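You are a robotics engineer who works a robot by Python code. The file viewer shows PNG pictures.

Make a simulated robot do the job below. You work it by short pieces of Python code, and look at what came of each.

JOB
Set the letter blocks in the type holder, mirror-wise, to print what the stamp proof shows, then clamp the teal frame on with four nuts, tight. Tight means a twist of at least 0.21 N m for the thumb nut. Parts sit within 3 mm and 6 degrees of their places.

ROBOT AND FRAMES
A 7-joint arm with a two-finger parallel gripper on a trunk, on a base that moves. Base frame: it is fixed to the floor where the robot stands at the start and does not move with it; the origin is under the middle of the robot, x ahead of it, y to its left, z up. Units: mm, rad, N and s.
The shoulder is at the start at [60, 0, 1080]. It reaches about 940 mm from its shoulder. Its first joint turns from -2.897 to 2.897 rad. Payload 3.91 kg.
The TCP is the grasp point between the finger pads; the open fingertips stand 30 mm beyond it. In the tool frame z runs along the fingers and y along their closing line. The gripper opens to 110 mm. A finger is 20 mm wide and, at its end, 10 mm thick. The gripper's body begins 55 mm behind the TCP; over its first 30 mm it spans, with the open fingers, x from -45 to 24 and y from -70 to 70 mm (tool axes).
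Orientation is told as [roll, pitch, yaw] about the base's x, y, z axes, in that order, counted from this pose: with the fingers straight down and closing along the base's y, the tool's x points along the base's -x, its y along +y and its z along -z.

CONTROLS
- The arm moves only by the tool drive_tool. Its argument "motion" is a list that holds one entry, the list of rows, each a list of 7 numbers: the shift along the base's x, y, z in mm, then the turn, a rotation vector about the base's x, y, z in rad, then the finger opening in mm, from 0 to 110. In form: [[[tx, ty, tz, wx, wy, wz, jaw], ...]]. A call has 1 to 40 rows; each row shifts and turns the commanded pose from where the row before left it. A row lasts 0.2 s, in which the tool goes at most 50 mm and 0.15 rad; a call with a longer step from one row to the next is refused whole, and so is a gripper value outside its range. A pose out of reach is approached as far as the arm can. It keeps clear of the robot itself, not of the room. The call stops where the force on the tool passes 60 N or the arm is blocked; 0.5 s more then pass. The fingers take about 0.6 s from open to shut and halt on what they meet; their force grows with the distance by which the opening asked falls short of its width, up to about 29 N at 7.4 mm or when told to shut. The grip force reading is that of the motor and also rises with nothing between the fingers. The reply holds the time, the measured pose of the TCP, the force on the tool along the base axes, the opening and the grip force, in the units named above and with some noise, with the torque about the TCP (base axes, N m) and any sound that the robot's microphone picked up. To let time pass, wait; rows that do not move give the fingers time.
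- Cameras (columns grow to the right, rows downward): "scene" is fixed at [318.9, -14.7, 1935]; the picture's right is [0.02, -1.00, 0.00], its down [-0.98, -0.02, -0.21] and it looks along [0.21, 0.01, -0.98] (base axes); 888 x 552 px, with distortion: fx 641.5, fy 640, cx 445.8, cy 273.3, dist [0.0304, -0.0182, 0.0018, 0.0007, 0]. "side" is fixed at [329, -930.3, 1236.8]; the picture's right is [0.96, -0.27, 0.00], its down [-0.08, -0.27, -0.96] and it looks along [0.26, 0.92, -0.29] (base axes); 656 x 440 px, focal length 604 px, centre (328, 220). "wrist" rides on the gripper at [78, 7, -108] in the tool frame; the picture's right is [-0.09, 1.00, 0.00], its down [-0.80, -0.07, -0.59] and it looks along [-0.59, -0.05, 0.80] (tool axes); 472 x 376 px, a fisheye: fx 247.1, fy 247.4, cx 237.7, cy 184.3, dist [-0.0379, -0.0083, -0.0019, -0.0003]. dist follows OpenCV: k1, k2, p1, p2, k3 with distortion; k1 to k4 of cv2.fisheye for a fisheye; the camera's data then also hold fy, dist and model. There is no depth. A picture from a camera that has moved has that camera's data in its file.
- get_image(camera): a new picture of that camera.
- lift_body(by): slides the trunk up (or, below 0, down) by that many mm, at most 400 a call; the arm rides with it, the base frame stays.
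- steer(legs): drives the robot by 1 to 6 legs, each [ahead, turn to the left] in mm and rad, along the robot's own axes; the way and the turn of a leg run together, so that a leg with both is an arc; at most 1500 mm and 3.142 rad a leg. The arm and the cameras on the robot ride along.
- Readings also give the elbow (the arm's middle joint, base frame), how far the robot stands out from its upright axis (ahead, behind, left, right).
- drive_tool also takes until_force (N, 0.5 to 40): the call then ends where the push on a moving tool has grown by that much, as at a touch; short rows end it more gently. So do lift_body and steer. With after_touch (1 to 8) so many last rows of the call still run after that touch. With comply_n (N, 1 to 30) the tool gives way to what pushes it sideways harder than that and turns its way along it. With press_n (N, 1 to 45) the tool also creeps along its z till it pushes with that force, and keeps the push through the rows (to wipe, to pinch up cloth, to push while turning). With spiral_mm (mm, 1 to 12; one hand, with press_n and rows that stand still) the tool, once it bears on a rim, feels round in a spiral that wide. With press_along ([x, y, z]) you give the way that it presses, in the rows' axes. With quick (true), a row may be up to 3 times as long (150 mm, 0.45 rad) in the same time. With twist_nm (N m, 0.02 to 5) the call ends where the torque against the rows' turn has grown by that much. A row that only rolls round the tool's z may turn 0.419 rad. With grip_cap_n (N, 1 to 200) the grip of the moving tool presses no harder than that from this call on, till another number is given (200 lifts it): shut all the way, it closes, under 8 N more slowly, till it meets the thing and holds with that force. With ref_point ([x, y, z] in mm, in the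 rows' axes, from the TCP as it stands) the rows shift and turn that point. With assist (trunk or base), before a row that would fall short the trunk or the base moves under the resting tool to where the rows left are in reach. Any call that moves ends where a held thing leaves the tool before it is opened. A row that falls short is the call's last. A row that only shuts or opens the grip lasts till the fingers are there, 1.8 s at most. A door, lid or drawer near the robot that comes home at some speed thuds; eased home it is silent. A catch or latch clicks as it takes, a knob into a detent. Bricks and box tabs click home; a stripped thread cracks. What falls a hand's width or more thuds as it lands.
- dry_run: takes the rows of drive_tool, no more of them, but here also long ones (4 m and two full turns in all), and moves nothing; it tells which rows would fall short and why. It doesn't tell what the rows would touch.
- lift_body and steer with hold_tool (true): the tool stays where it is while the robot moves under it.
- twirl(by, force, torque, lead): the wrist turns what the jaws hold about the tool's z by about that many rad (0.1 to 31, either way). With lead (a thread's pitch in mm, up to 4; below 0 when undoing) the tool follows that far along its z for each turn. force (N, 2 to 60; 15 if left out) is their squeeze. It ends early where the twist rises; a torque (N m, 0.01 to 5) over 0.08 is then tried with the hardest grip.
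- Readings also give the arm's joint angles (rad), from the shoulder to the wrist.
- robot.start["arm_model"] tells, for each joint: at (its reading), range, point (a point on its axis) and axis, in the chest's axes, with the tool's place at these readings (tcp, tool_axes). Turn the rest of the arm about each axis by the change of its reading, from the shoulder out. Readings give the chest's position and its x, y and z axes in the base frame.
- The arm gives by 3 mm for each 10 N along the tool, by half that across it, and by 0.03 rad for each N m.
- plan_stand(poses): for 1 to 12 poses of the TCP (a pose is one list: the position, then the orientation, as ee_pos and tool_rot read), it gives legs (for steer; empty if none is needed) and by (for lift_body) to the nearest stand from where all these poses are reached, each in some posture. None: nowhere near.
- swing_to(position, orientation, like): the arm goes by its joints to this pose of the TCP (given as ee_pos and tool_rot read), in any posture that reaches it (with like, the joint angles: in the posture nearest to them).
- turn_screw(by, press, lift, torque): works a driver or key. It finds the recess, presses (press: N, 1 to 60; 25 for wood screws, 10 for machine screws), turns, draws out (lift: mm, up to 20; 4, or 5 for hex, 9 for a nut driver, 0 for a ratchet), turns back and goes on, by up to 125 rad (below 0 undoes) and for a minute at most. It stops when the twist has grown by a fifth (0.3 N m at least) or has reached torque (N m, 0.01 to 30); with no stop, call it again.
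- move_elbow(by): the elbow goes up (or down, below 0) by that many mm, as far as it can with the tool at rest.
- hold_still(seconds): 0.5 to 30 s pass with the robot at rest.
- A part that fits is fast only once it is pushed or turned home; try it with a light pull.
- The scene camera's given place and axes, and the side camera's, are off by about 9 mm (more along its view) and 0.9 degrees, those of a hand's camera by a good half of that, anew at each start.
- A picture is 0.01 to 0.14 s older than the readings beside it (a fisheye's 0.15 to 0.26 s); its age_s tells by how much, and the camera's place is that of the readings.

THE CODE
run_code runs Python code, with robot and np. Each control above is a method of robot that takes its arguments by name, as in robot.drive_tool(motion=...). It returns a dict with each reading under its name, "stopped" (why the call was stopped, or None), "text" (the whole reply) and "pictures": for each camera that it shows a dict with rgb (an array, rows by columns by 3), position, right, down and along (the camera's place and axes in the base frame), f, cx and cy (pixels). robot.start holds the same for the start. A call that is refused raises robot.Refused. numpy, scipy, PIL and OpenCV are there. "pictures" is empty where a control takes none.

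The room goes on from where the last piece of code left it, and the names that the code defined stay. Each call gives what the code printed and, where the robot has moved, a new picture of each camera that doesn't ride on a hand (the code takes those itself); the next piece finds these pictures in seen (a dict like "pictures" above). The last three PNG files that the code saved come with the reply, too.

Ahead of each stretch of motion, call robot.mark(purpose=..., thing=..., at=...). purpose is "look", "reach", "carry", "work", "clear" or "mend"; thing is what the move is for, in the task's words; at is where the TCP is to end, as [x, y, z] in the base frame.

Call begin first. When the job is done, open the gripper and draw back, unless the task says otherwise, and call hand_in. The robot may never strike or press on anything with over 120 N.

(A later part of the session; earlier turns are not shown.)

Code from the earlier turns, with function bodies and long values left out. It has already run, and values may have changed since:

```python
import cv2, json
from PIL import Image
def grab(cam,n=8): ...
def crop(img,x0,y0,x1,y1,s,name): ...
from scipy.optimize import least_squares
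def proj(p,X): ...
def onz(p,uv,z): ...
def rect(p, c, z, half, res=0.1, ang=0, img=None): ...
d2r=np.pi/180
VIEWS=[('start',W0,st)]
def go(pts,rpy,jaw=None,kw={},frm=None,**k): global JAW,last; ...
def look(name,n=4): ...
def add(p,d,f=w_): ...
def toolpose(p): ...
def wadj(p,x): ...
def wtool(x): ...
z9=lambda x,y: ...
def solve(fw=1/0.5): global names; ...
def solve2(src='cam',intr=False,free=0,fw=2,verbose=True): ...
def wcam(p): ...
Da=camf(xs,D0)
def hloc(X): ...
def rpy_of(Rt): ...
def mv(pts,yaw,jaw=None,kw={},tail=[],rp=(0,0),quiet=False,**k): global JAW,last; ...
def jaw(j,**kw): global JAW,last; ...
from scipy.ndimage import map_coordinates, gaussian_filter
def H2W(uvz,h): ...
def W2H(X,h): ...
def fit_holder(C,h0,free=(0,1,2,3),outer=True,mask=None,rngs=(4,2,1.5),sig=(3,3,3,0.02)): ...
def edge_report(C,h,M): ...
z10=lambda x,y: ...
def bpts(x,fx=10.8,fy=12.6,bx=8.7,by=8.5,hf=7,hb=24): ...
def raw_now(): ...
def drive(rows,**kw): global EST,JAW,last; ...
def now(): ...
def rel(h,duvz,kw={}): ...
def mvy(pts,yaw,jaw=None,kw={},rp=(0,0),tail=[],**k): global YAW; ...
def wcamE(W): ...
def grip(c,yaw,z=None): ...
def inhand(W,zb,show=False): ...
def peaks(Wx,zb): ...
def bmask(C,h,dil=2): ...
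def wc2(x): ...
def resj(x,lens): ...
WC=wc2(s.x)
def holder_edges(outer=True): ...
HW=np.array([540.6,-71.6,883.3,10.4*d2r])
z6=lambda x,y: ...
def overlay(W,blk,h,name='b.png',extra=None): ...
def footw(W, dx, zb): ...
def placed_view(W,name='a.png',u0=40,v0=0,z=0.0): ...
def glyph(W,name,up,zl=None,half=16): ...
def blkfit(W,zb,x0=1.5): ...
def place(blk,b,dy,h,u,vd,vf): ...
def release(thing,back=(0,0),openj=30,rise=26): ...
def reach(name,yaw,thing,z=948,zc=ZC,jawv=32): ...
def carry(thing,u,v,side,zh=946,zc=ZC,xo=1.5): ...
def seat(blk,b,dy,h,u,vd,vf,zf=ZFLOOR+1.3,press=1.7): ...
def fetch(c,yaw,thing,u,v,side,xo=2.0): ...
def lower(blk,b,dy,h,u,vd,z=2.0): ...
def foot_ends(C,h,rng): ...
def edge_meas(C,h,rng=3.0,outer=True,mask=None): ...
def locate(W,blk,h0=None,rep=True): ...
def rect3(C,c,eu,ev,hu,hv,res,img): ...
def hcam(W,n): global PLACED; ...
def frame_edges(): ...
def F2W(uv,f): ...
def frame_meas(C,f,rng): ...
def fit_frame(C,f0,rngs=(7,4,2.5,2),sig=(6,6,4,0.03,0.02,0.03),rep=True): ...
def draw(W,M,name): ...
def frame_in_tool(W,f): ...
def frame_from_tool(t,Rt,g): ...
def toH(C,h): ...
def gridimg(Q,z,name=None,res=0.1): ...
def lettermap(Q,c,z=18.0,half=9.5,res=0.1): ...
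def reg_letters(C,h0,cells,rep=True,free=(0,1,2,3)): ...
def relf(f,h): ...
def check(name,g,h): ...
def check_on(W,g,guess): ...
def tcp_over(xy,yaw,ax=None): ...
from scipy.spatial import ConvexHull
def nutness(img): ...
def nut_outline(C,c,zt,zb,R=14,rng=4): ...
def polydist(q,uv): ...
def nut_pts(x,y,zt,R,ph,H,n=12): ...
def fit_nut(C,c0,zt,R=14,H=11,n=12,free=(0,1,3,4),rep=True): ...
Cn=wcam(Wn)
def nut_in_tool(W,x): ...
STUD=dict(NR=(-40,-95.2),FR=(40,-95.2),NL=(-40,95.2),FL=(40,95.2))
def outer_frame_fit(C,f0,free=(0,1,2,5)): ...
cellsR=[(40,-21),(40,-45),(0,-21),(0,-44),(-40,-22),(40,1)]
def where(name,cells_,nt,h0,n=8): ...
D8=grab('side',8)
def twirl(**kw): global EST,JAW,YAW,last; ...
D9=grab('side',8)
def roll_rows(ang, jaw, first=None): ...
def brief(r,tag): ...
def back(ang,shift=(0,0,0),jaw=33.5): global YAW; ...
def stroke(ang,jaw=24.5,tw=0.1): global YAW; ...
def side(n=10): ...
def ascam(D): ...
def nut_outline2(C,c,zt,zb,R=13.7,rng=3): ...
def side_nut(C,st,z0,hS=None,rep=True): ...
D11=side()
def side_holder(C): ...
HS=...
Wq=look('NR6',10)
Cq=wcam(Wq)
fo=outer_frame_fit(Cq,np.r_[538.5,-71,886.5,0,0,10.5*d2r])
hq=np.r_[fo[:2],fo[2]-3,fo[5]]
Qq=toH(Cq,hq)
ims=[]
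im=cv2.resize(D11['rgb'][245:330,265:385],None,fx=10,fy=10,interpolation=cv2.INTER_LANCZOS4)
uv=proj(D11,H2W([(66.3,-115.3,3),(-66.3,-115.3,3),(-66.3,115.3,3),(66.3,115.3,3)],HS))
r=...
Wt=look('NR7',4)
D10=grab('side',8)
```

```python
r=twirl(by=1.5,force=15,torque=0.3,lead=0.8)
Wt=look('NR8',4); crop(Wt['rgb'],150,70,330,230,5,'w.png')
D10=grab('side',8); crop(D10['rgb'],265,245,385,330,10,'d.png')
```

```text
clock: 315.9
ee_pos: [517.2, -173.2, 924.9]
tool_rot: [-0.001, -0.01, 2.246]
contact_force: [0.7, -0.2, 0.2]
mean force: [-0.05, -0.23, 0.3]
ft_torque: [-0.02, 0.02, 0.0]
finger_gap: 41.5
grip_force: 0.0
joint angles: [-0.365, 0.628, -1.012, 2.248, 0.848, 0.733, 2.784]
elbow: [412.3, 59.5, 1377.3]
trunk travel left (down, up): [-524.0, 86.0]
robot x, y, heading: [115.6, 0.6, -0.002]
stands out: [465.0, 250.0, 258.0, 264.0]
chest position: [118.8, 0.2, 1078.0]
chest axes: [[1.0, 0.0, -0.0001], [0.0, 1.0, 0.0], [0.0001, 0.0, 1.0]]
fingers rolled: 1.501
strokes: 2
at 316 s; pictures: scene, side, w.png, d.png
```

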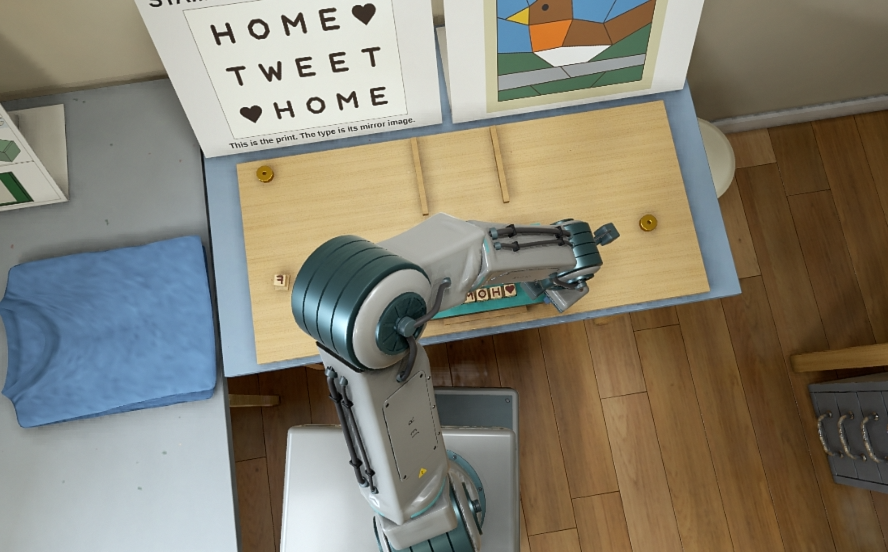

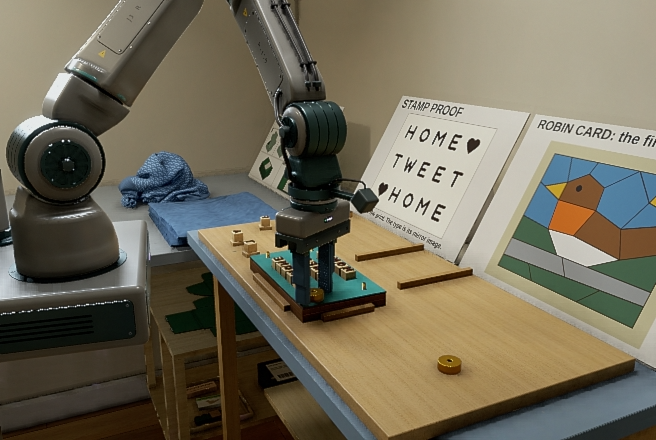

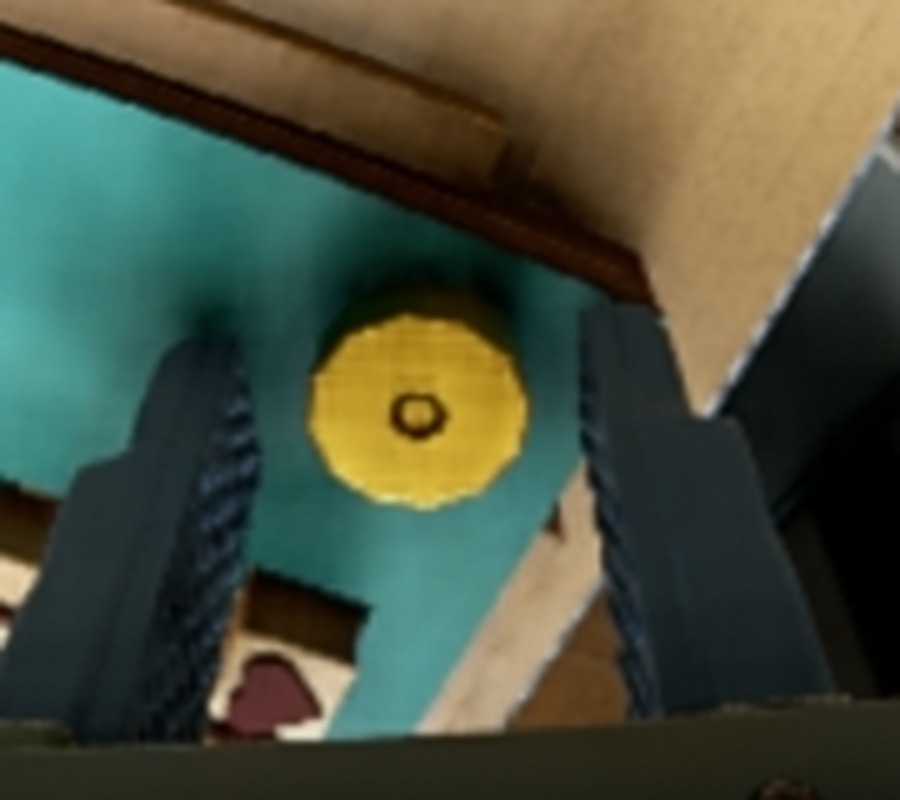

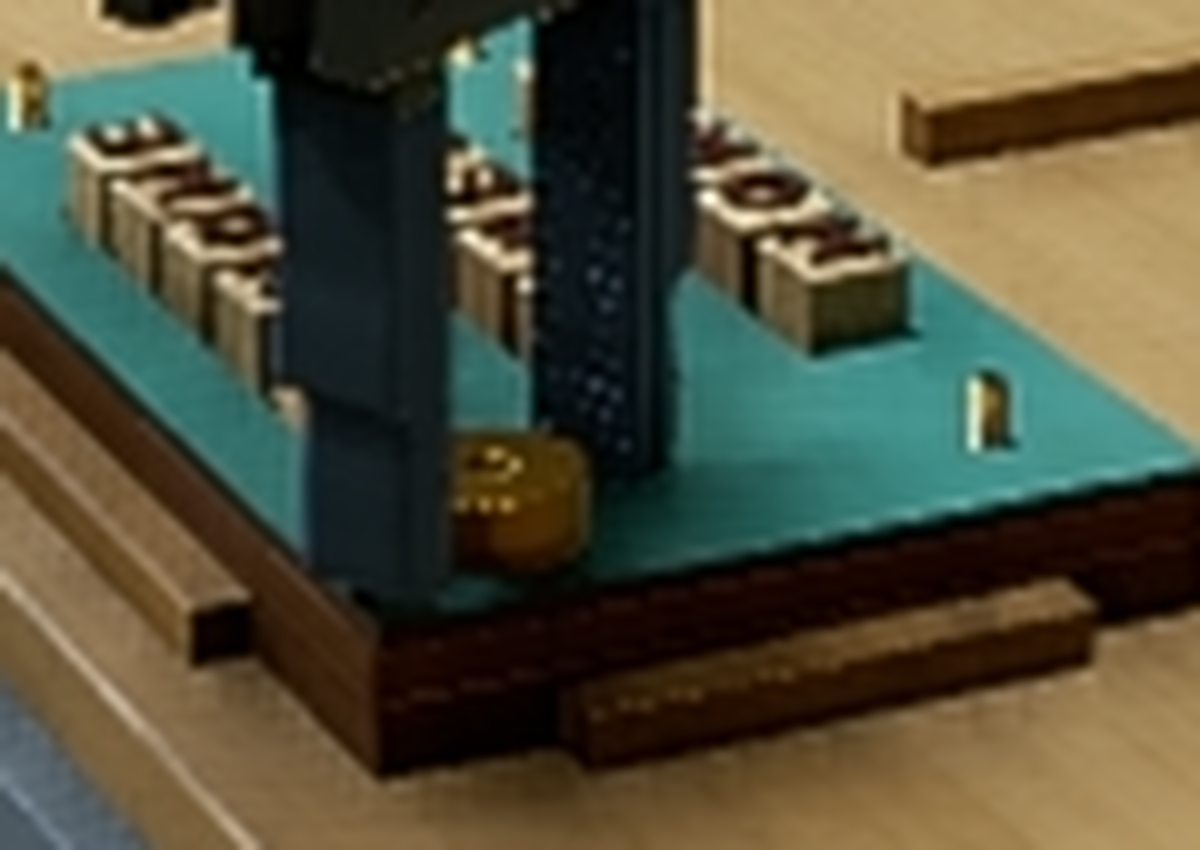

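```python
def top_phase(W,ztool=None,zt=898.3,rep=True,c0=None):
    # outline of the nut's top face in the tool frame
    t,Rt=toolpose(W); zz=(t[2]-zt) if ztool is None else ztool
    img=W['f32']; g=(img[...,0]-img[...,2]).astype(np.float32)
    c=np.array([-0.8,-0.3]) if c0 is None else np.array(c0); th=np.linspace(0,2*np.pi,120,endpoint=False); rr=np.arange(10.5,17,0.05)
    for it in range(4):
        P=np.stack([c[0]+np.outer(np.cos(th),rr),c[1]+np.outer(np.sin(th),rr),np.full((len(th),len(rr)),zz)],-1); uv=proj(WC,P.reshape(-1,3))
        pr=map_coordinates(g,[uv[:,1],uv[:,0]],order=1).reshape(len(th),len(rr)); d=pr[:,:-16]-pr[:,16:]; k=d.argmax(1); rm=rr[8:-8]
        w=np.clip(d-0.6*d.max(1,keepdims=True),0,None)*(abs(rm[None]-rm[k][:,None])<1.0); R_=(w*rm).sum(1)/(w.sum(1)+1e-9)
        ok=(d.max(1)>0.25*np.median(pr[:,0]))&(k>0)&(k<len(rm)-1); X=c+np.c_[np.cos(th),np.sin(th)][ok]*R_[ok,None]
        def f(v):
            a=v[3]+np.arange(12)*np.pi/6; return (((X-v[:2])@np.array([np.cos(a),np.sin(a)])).max(1)-v[2])/0.12
        s=min((least_squares(f,[c[0],c[1],13.3,p0],loss='cauchy') for p0 in np.arange(4)*np.pi/24),key=lambda s:s.cost); c=s.x[:2]
    ph=(s.x[3]+np.pi/12)%(np.pi/6)-np.pi/12
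    if rep: print('  nut top in tool',c.round(2),round(zz,1),'flat r',round(s.x[2],2),'flats off by (about tool z)',round(ph/d2r,1),'n',ok.sum(),'cost',round(s.cost,1))
    return np.r_[c,zz],ph
for nm,W,rr_ in VIEWS[-10:]:
    print(nm,round(rpy_of(toolpose(W)[1])[2]/d2r,1),round(toolpose(W)[0][2],1)); top_phase(W,26.5)
Wt=look('NR8b',8); top_phase(Wt,26.5); crop(Wt['rgb'],190,110,280,190,10,'w.png')
```

```text
n4g -77.2 901.5
  nut top in tool [ 1.38 -0.52] 26.5 flat r 13.98 flats off by (about tool z) -12.0 n 51 cost 53.5
NR0 -77.1 938.9
  nut top in tool [ 0.95 -0.7 ] 26.5 flat r 13.24 flats off by (about tool z) 2.5 n 72 cost 72.8
NR1 -77.4 932.7
  nut top in tool [ 0.91 -0.73] 26.5 flat r 13.25 flats off by (about tool z) 2.7 n 73 cost 67.4
NR2 116.3 930.6
  nut top in tool [ 0.26 -0.63] 26.5 flat r 13.45 flats off by (about tool z) -0.9 n 113 cost 38.7
NR3 -93.4 929.1
  nut top in tool [0.56 0.58] 26.5 flat r 13.7 flats off by (about tool z) 0.6 n 93 cost 27.1
NR4 -93.6 927.2
  nut top in tool [-0.53 -0.71] 26.5 flat r 13.65 flats off by (about tool z) 1.4 n 96 cost 42.2
NR5 -153.9 927.9
  nut top in tool [ 0.54 -0.69] 26.5 flat r 13.45 flats off by (about tool z) -1.7 n 100 cost 32.0
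NR6 86.7 928.6
  nut top in tool [-0.66 -1.06] 26.5 flat r 13.45 flats off by (about tool z) -1.5 n 112 cost 27.4
NR7 -145.4 925.7
  nut top in tool [-1.07 -0.68] 26.5 flat r 13.55 flats off by (about tool z) -3.7 n 103 cost 31.7
NR8 128.7 924.6
  nut top in tool [-0.75 -0.04] 26.5 flat r 13.47 flats off by (about tool z) 13.6 n 120 cost 20.4
  nut top in tool [-0.74 -0.04] 26.5 flat r 13.47 flats off by (about tool z) 13.6 n 120 cost 19.8
at 316 s; pictures: w.png
```

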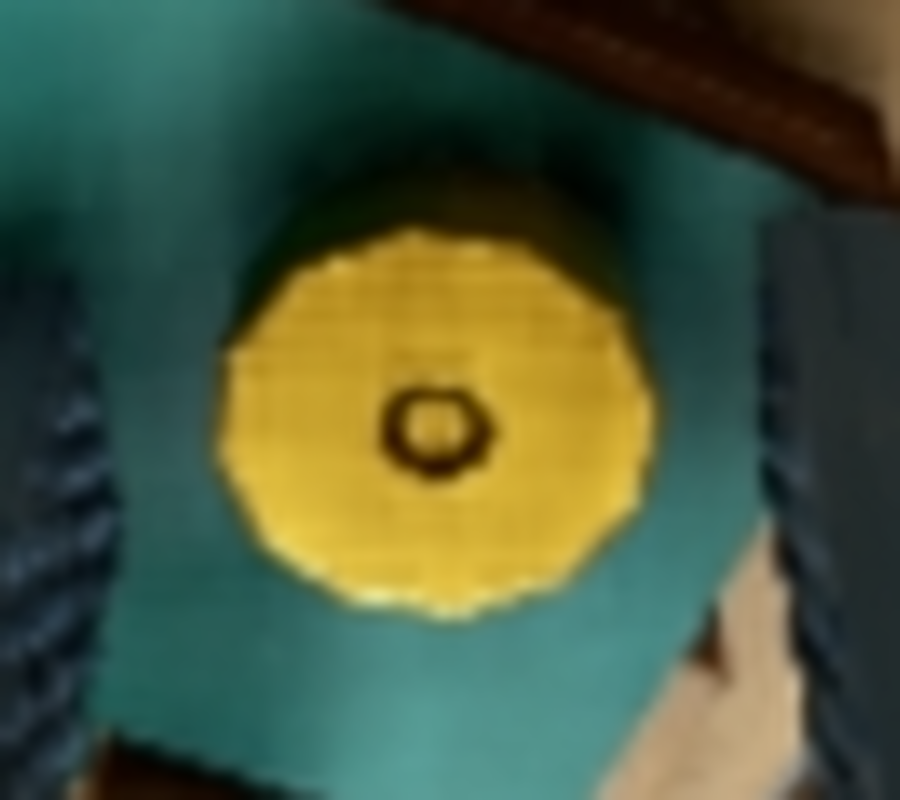

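```python
r=drive(roll_rows(136.4*d2r,33.5)); brief(r,'back'); YAW=now()[1][2]
r=drive([[0,0,0,0,0,0,0]]); brief(r,'shut')
def tq(n=6):
    T=[robot.get_image(camera='wrist')['ft_torque'][2] for i in range(n)]; return float(np.mean(T))
print(robot.get_image(camera='wrist')['text'])
for i in range(6):
    r=drive([[0,0,0,0,0,-0.015,0]]*2); brief(r,'step')
    if r['ft_torque'][2]>0.2: break
```

```text
back 317.7 [516.7, -173.0, 924.5] -94.5 F [0.1, -0.2, 0.8] T [-0.03, -0.04, 0.0] gap 33.1 0.1 q 0.073 0.869 
shut 318.3 [516.4, -172.6, 924.5] -94.9 F [-0.22, -0.1, 0.06] T [0.06, 0.14, -0.06] gap 26.3 28.5 q 0.072 0.874 
taken
step 319.0 [516.3, -172.6, 924.5] -96.0 F [-0.5, 0.1, 2.2] T [0.04, -0.01, 0.27] gap 26.3 29.1 q 0.068 0.89
at 319 s; pictures: scene, side
```

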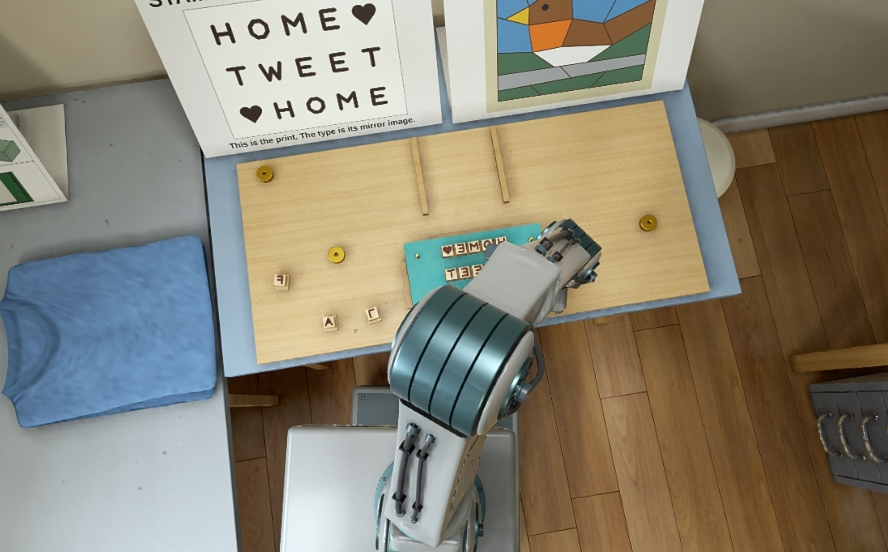

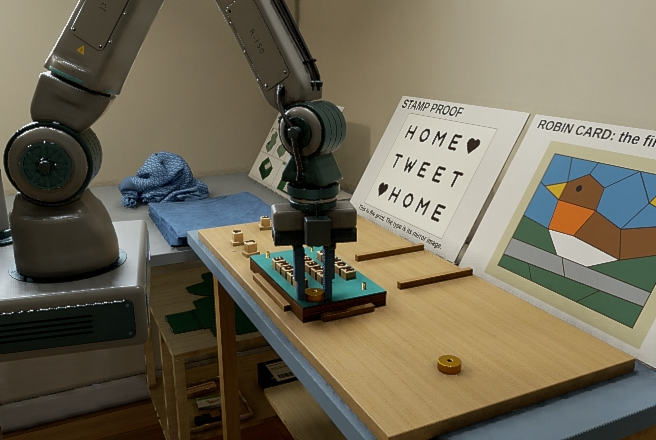

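```python
W0=look('NR9',4); top_phase(W0,26.5)
r=drive([[0,0,0,0,0,-0.012,0],[0,0,0,0,0,0,0]]); brief(r,'step')
r=robot.hold_still(seconds=0.5); brief(r,'hold')
W1=look('NR10',4); top_phase(W1,26.5)
```

```text
nut top in tool [ 0.17 -1.03] 26.5 flat r 13.54 flats off by (about tool z) -0.9 n 89 cost 61.2
step 319.4 [516.3, -172.6, 924.5] -96.5 F [-0.8, 0.7, 3.1] T [0.02, 0.02, 0.26] gap 26.3 29.0 q 0.066 0.897 
hold 319.9 [516.3, -172.6, 924.5] -96.6 F [0.15, 0.0, 3.04] T [0.01, -0.01, 0.21] gap 26.3 29.2 q 0.066 0.899 
  nut top in tool [ 0.12 -1.  ] 26.5 flat r 13.53 flats off by (about tool z) -1.2 n 94 cost 63.5
at 320 s; pictures: scene, side
```

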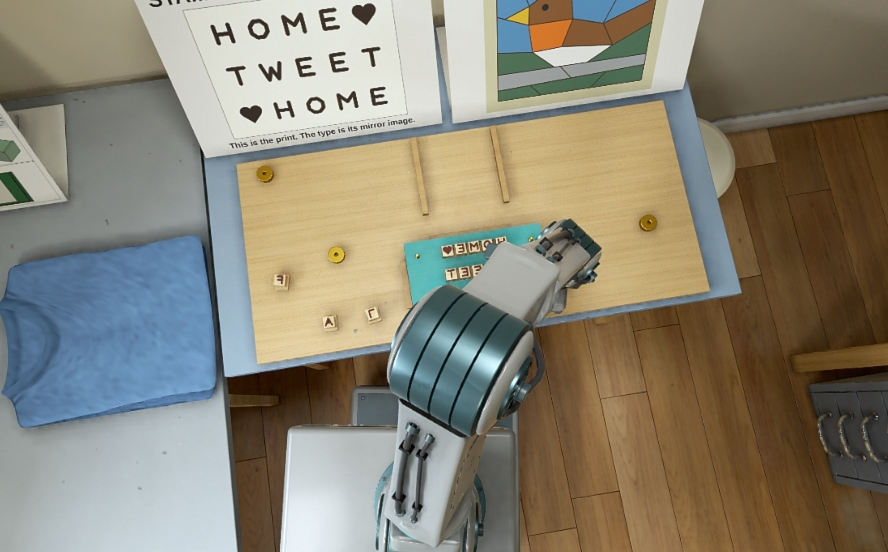

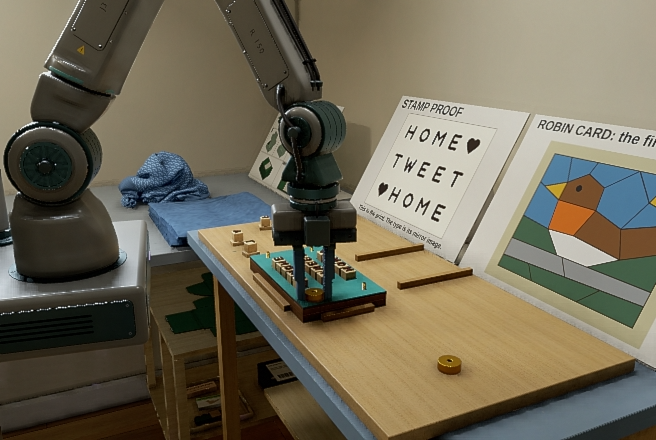

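```python
for i in range(5):
    r=drive([[0,0,0,0,0,-0.02,0]]*3,twist_nm=0.16); brief(r,'step')
    if r['ft_torque'][2]>0.32 or r['stopped']: break
W1=look('NR11',6); top_phase(W1,26.5); crop(W1['rgb'],150,70,330,230,5,'w.png')
```

```text
step 321.1 [516.3, -172.3, 924.5] -99.9 F [0.2, -0.9, -0.5] T [-0.03, 0.03, 0.3] gap 26.4 29.0 q 0.052 0.946 
step 321.9 [516.3, -172.5, 924.5] -103.2 F [0.7, -0.7, -0.4] T [0.03, -0.01, 0.4] gap 26.4 29.1 q 0.042 0.991 
  nut top in tool [-0.04 -1.01] 26.5 flat r 13.58 flats off by (about tool z) -1.6 n 99 cost 56.9
at 322 s; pictures: scene, side, w.png
```

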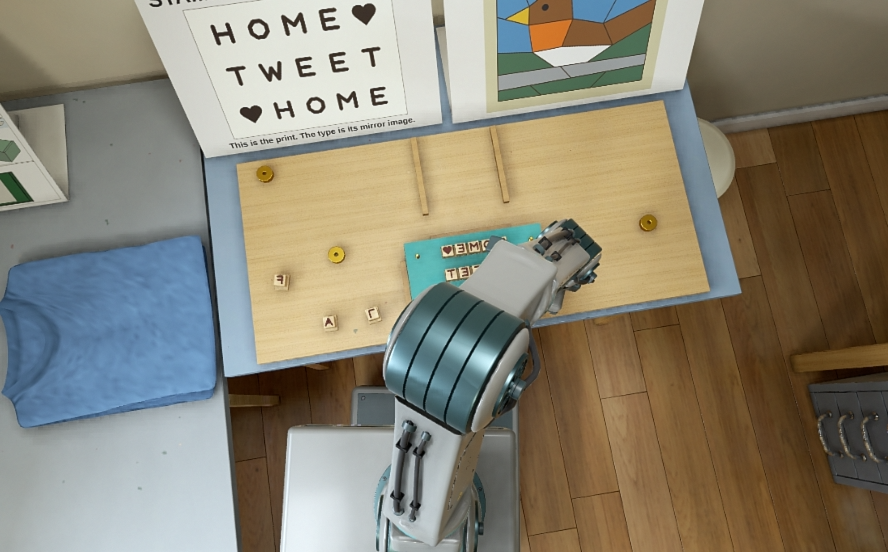

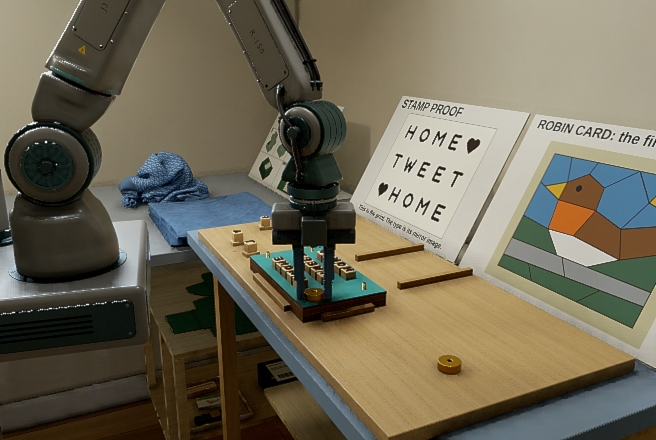

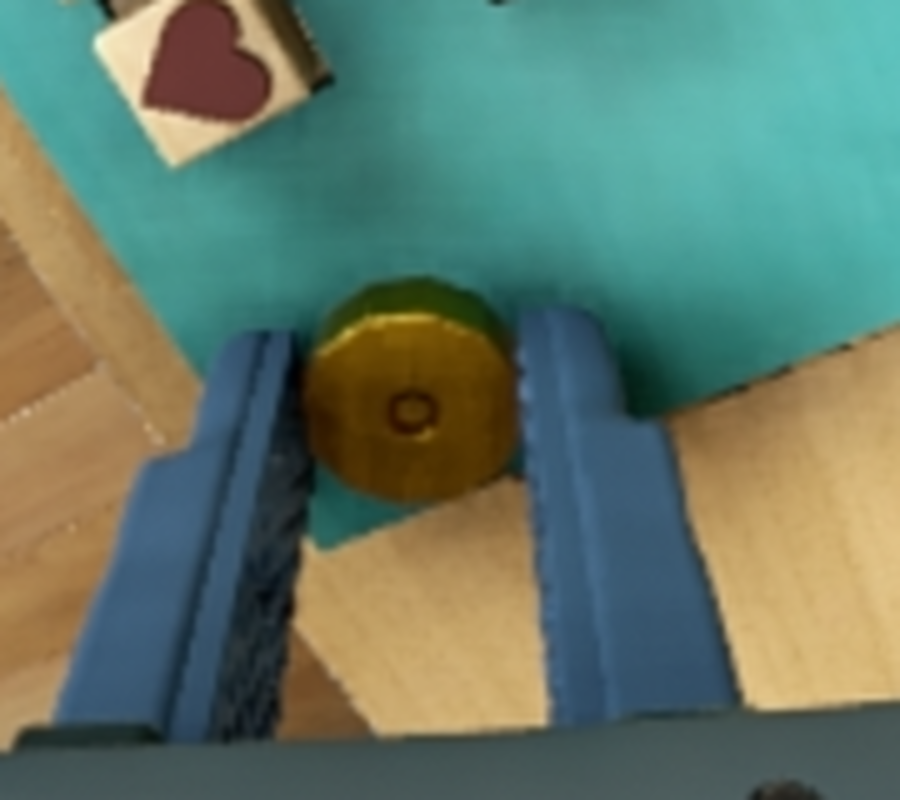

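```python
x3,_=fit_nut(Cn,(631.7,-361.5),875.3,H=12)
AX=np.array([-0.8,-0.4])
p,a=now(); YAW=a[2]; robot.mark(purpose='clear',thing='thumb nut',at=[p[0],p[1],p[2]+22])
r=drive([[0,0,0,0,0,0,36],[0,0,5,0,0,0,36],[0,0,12,0,0,0,36]])
yw=x3[4]-120*d2r; q=tcp_over(x3,yw); p,a=now()
robot.mark(purpose='reach',thing='thumb nut',at=[q[0],q[1],900.5])
r=mvy([p+[12,-25,5],np.array([q[0]-12,q[1]+22,936]),np.array([q[0],q[1],916])],yw,jaw=37,tail=[[0,0,0,0,0,0,37]]*3,vmax=40)
Wn=look('n3',6); crop(Wn['rgb'],150,70,330,230,5,'w.png'); x3,_=fit_nut(wcam(Wn),x3,875.3,H=12); print(nut_in_tool(Wn,x3))
D10=grab('side',8); crop(D10['rgb'],235,225,405,330,7,'d.png')
```

```text
nut [ 632.26 -362.05  875.3 ] R 13.63 flat dir 26.4 H 12.0 n 118 cost 36.4
at [ 633.04 -361.94  916.38] [ -0.28  -0.03 -94.05] err [ 0.33 -0.67  0.38] F [0.7, 0.5, -0.8] gap 36.5 stop None t 325.7 q [0.403, 0.82, -0.415, 1.51, 0.384, 0.897, 0.7]
  nut [ 632.26 -363.09  875.3 ] R 13.96 flat dir 28.6 H 12.0 n 118 cost 121.5
[ 0.28712665 -1.10331566 41.83179261]
at 326 s; pictures: scene, side, w.png, d.png
```

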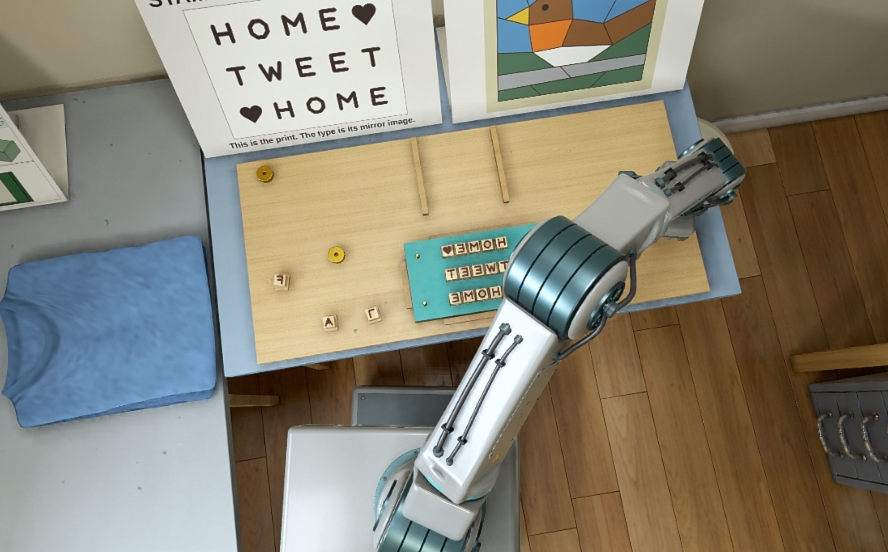

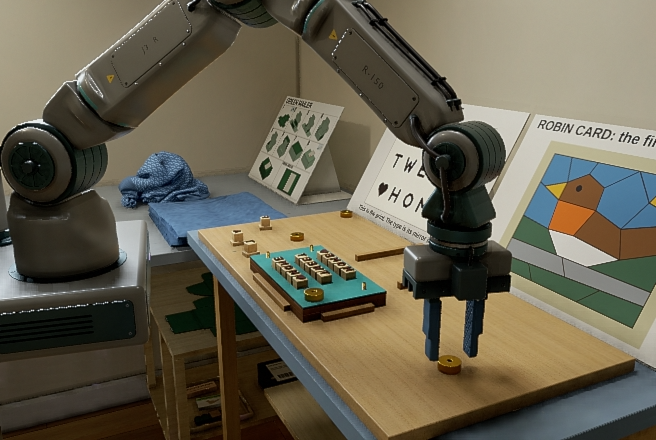

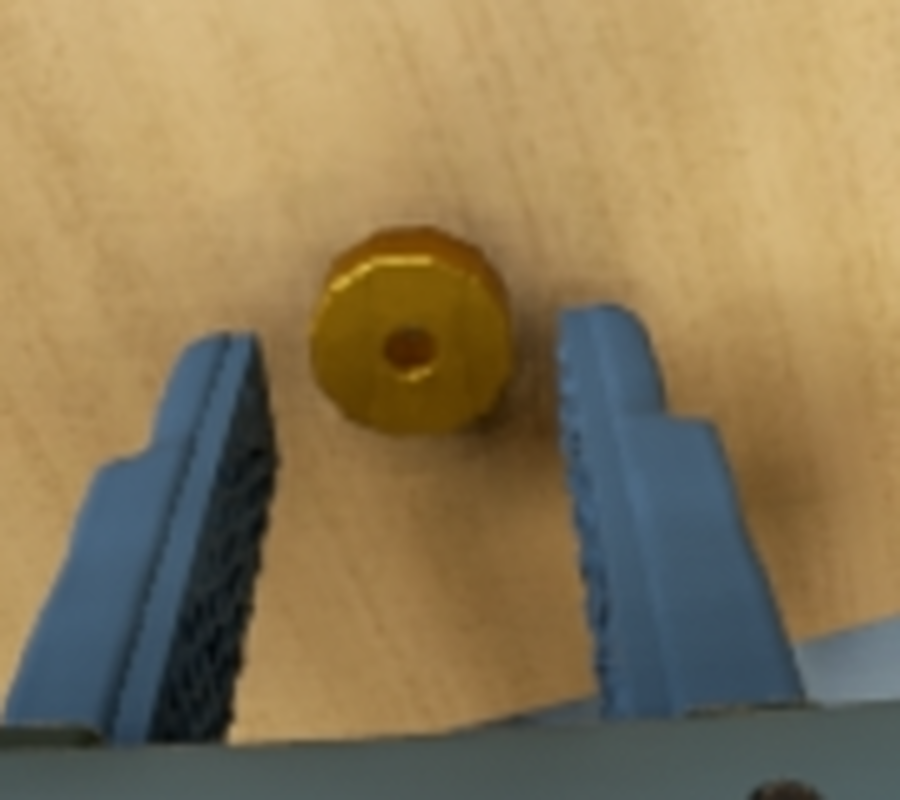

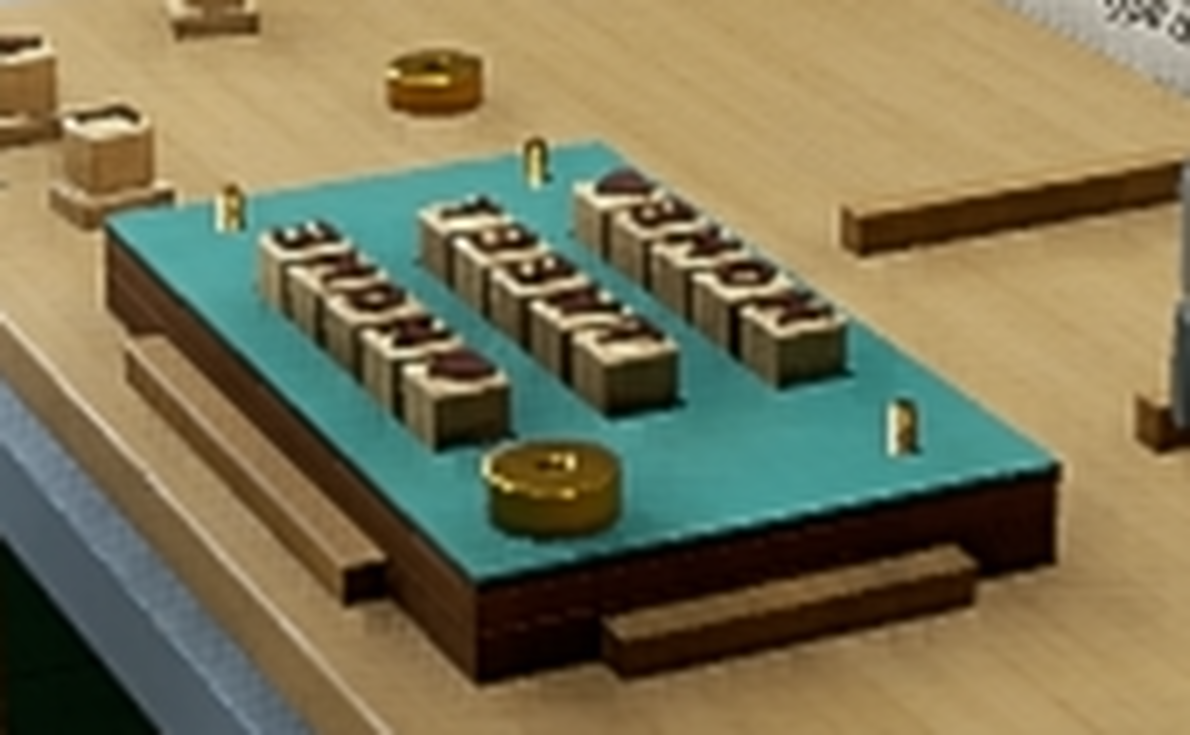

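```python
def grab_nut(W,x,zg=900.5,dyaw=0):
    t,Rt=toolpose(W); p,a=now(); nt=nut_in_tool(W,x); dz=0.6*(p[2]-t[2]); nt[0]+=dz*0.5
    d=(Rt@np.r_[nt[:2]-AX,0])[:2]; tg=np.r_[p[:2]+d,zg]
    r=mvy([np.r_[tg[:2],zg+8],tg],YAW+dyaw,jaw=34,tail=[[0,0,0,0,0,0,34],[0,0,0,0,0,0,0],[0,0,0,0,0,0,0]],vmax=9)
    Wg=look('grip',6); return Wg
Wg=grab_nut(Wn,x3,dyaw=0.6*d2r); crop(Wg['rgb'],150,70,330,230,5,'w.png')
xg,_=fit_nut(wcam(Wg),x3,875.3,H=12); print(nut_in_tool(Wg,xg)); top_phase(Wg,25.3)
```

```text
at [ 632.33 -360.96  900.35] [ -0.33   0.07 -93.15] err [-0.07  0.07 -0.15] F [-1.0, -0.3, -0.3] gap 26.3 stop None t 327.2 q [0.408, 0.841, -0.401, 1.52, 0.389, 0.866, 0.679]
  nut [ 631.75 -362.3   875.3 ] R 13.73 flat dir 24.8 H 12.0 n 84 cost 79.9
[-1.10516931 -0.56217409 24.32488832]
  nut top in tool [ 0.64 -0.8 ] 25.3 flat r 13.32 flats off by (about tool z) 0.3 n 50 cost 49.8
at 327 s; pictures: scene, side, w.png
```

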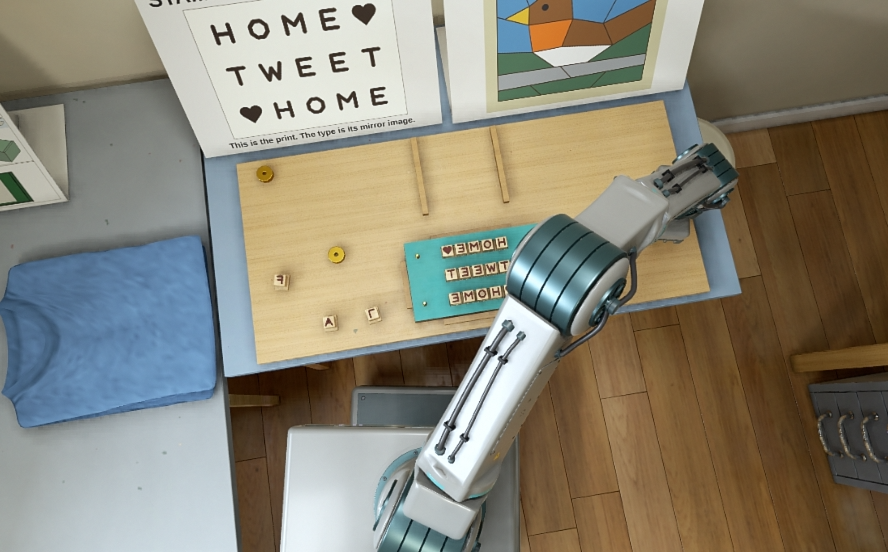

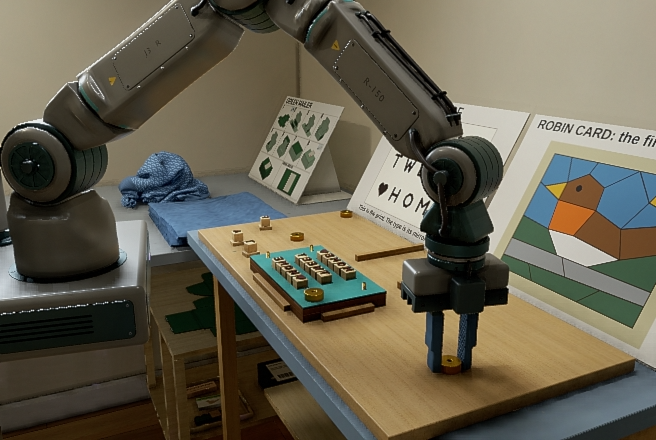

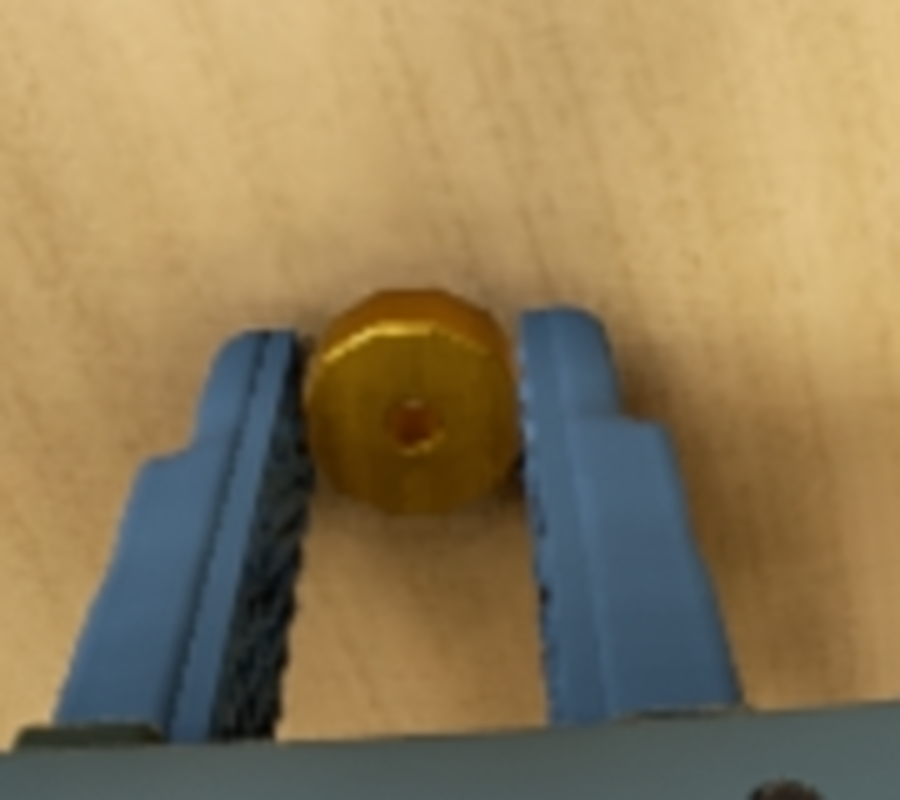

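```python
hA=np.array([538.7,-72.6,883.5,10.45*d2r])
def carry_nut(st,yw,h,via):
    s=H2W([STUD[st]+(14,)],h)[0]; q=tcp_over(s,yw); p,a=now()
    robot.mark(purpose='carry',thing='thumb nut',at=[q[0],q[1],931])
    d=np.r_[p[:2]-q,0]; d/=np.linalg.norm(d); e=np.r_[q,0]
    return mvy([p+[0,0,22],e+d*55+[0,0,via],e+d*6+[0,0,via-4],e+[0,0,937.5]],yw,jaw=0,tail=[[0,0,0,0,0,0,0]]*3,vmax=36)
def where2(name,cells_,h0,st,zt=25.3,n=8):
    W=look(name,n); C=wcam(W); nt,ph=top_phase(W,zt)
    fo=outer_frame_fit(C,np.r_[h0[:2],h0[2]+3,0,0,h0[3]]); hf=np.r_[fo[:2],fo[2]-3,fo[5]]
    t,Rt=toolpose(W); xd=Rt[:2,0]
    try: hl=reg_letters(C,hf+np.r_[0.6*xd,-1,0],cells_)
    except Exception as e: print('no letters'); hl=hf
    nw=t+Rt@(nt+[0,0,12]); b=W2H(nw,hl)[0]-np.r_[STUD[st],0]
    print('  nut bottom from stud: by letters',b.round(2),'by frame',(W2H(nw,hf)[0]-np.r_[STUD[st],0]).round(2)); return W,hl,b,nt
r=carry_nut('FR',YAW,hA,947)
Ws,hl,b,nt=where2('FR0',cellsR,hA,'FR'); crop(Ws['rgb'],60,0,420,230,3,'w.png')
print(onz(WC,(232.6,154.8),25.3), onz(WC,(232.8,152),26.5))
D10=grab('side',8); crop(D10['rgb'],305,235,405,320,10,'d.png')
```

```text
at [ 595.33 -158.28  936.89] [ -0.02   0.01 -92.89] err [-0.41 -0.09 -0.61] F [0.0, 0.4, -1.1] gap 26.3 stop None t 329.5 q [0.007, 0.511, -0.435, 2.03, 0.34, 0.67, 0.96]
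  nut top in tool [-0.48 -0.81] 25.3 flat r 13.34 flats off by (about tool z) 1.5 n 68 cost 69.8
  frame [538.02 -72.77 888.94] 10.49 {12: (47, -0.04), 13: (80, 0.06), 15: (13, -0.03)}
holder [538.2  -73.3  882.36] 9.83 [((40, -21), [-0.09, -0.02]), ((40, -45), [0.27, -0.25]), ((0, -21), [-0.02, -0.0]), ((0, -44), [0.16, 0.05]), ((-40, -22), [0.04, 0.09]), ((40, 1), [-0.11, 0.09])]
  nut bottom from stud: by letters [ 0.5   0.89 16.7 ] by frame [-0.51 -0.12 13.12]
[[-1.61547622 -0.3658194  25.3       ]] [[-0.31822526 -0.15364735 26.5       ]]
at 330 s; pictures: scene, side, w.png, d.png
```

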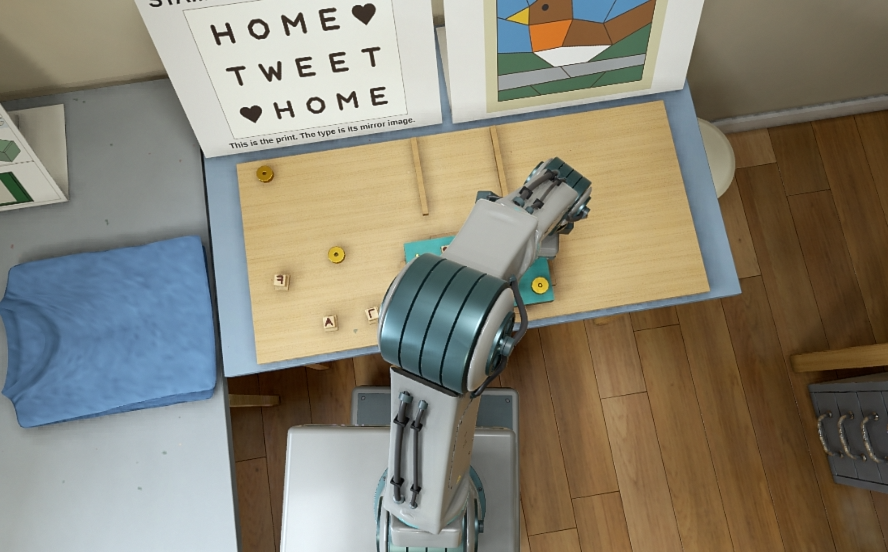

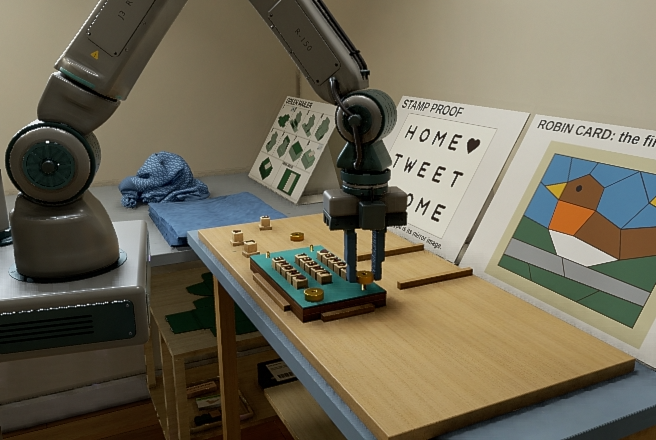

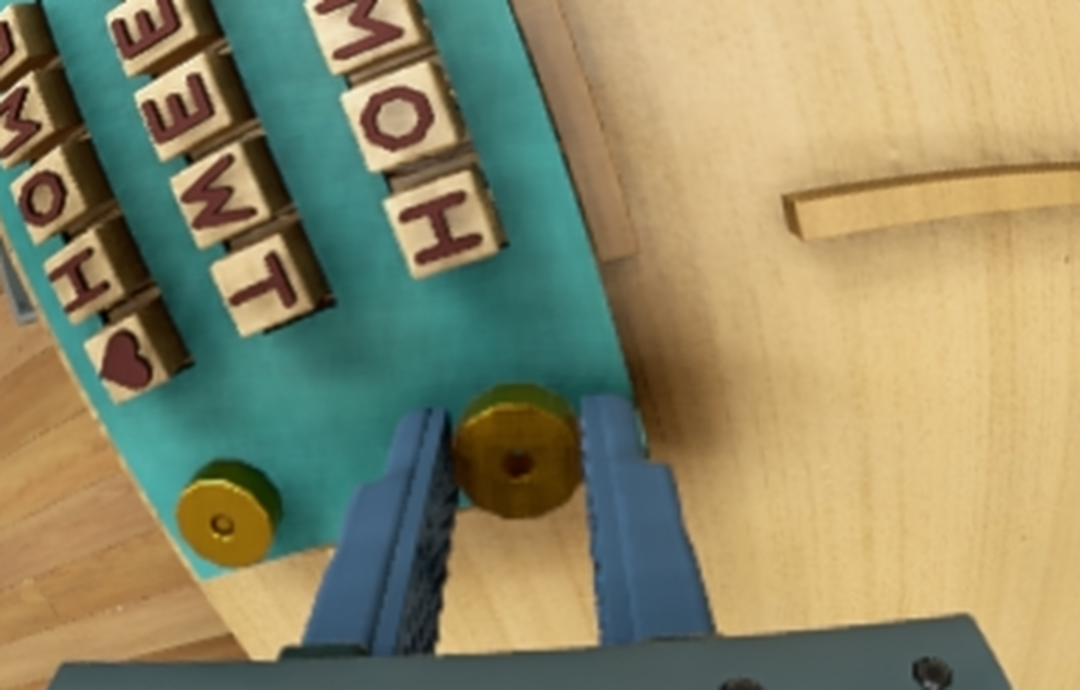

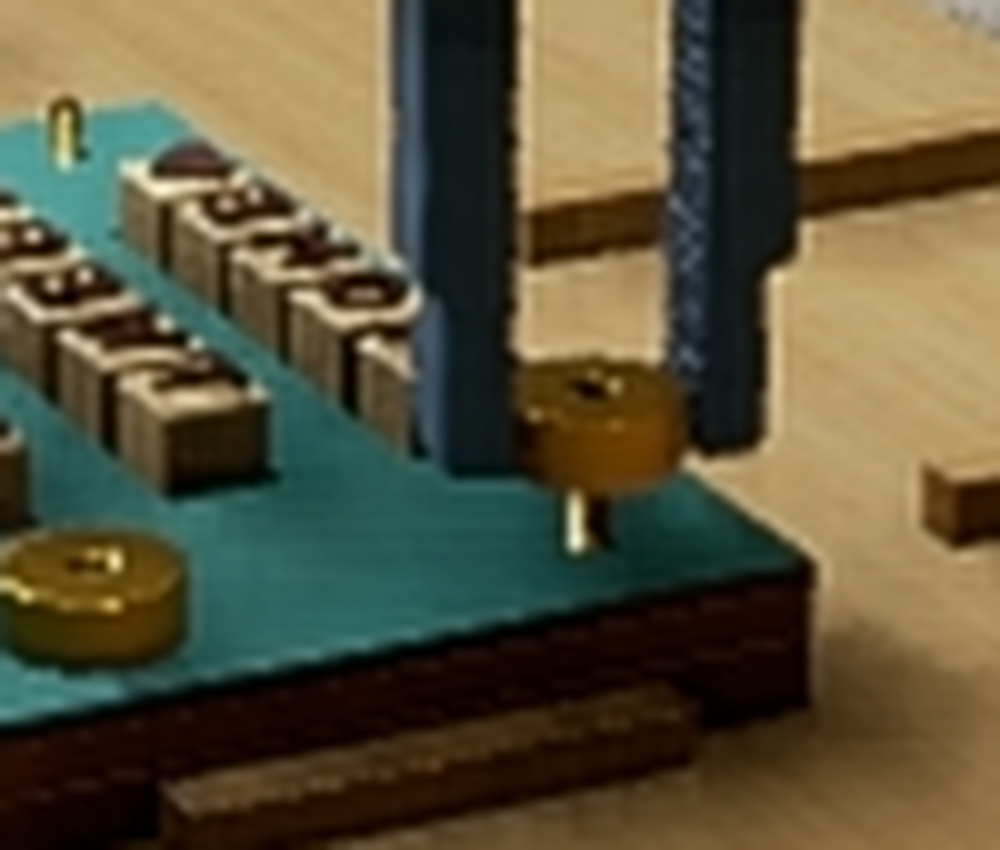

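```python
def set_on(du,dv,n=7):
    r=rel(HW,[[du,dv,-1.5]]+[[0,0,-1.3]]*n+[[0,0,0],[0,0,0]],dict(until_force=3)); return r
r=set_on(-0.4,-0.1); print(r['ee_pos'],r['contact_force'],r['ft_torque'])
def start_thread(ang):
    global YAW
    p,a=now(); robot.mark(purpose='work',thing='thumb nut',at=[p[0],p[1],924])
    n=int(np.ceil(ang/0.2)); r=drive([[0,0,0,0,0,-ang/n,0]]*n+[[0,0,0,0,0,0,0]],press_n=3,twist_nm=0.1); YAW-=ang; brief(r,'start'); return r
if r['stopped'] and r['ee_pos'][2]<933.2:
    r=start_thread(90*d2r)
Wt=look('FR1',4); crop(Wt['rgb'],150,70,330,230,5,'w.png')
D10=grab('side',8); crop(D10['rgb'],305,235,405,320,10,'d.png')
```

```text
tcp(uvz) [ 36.95 -96.12  44.54] [ -0.08  -0.05 -92.91] Fuvz [ 0.3 -1.3  0.3] gap 26.3 stop stopped in row 8: the force on the tool  t 331.6
[594.8, -158.7, 927.0] [0.5, -1.2, 0.3] [-0.03, 0.03, -0.02]
start 333.7 [595.2, -159.1, 926.7] 177.0 F [-0.5, -3.9, 2.1] T [0.02, 0.03, 0.01] gap 26.3 28.6 q -0.274 2.236
at 334 s; pictures: scene, side, w.png, d.png
```

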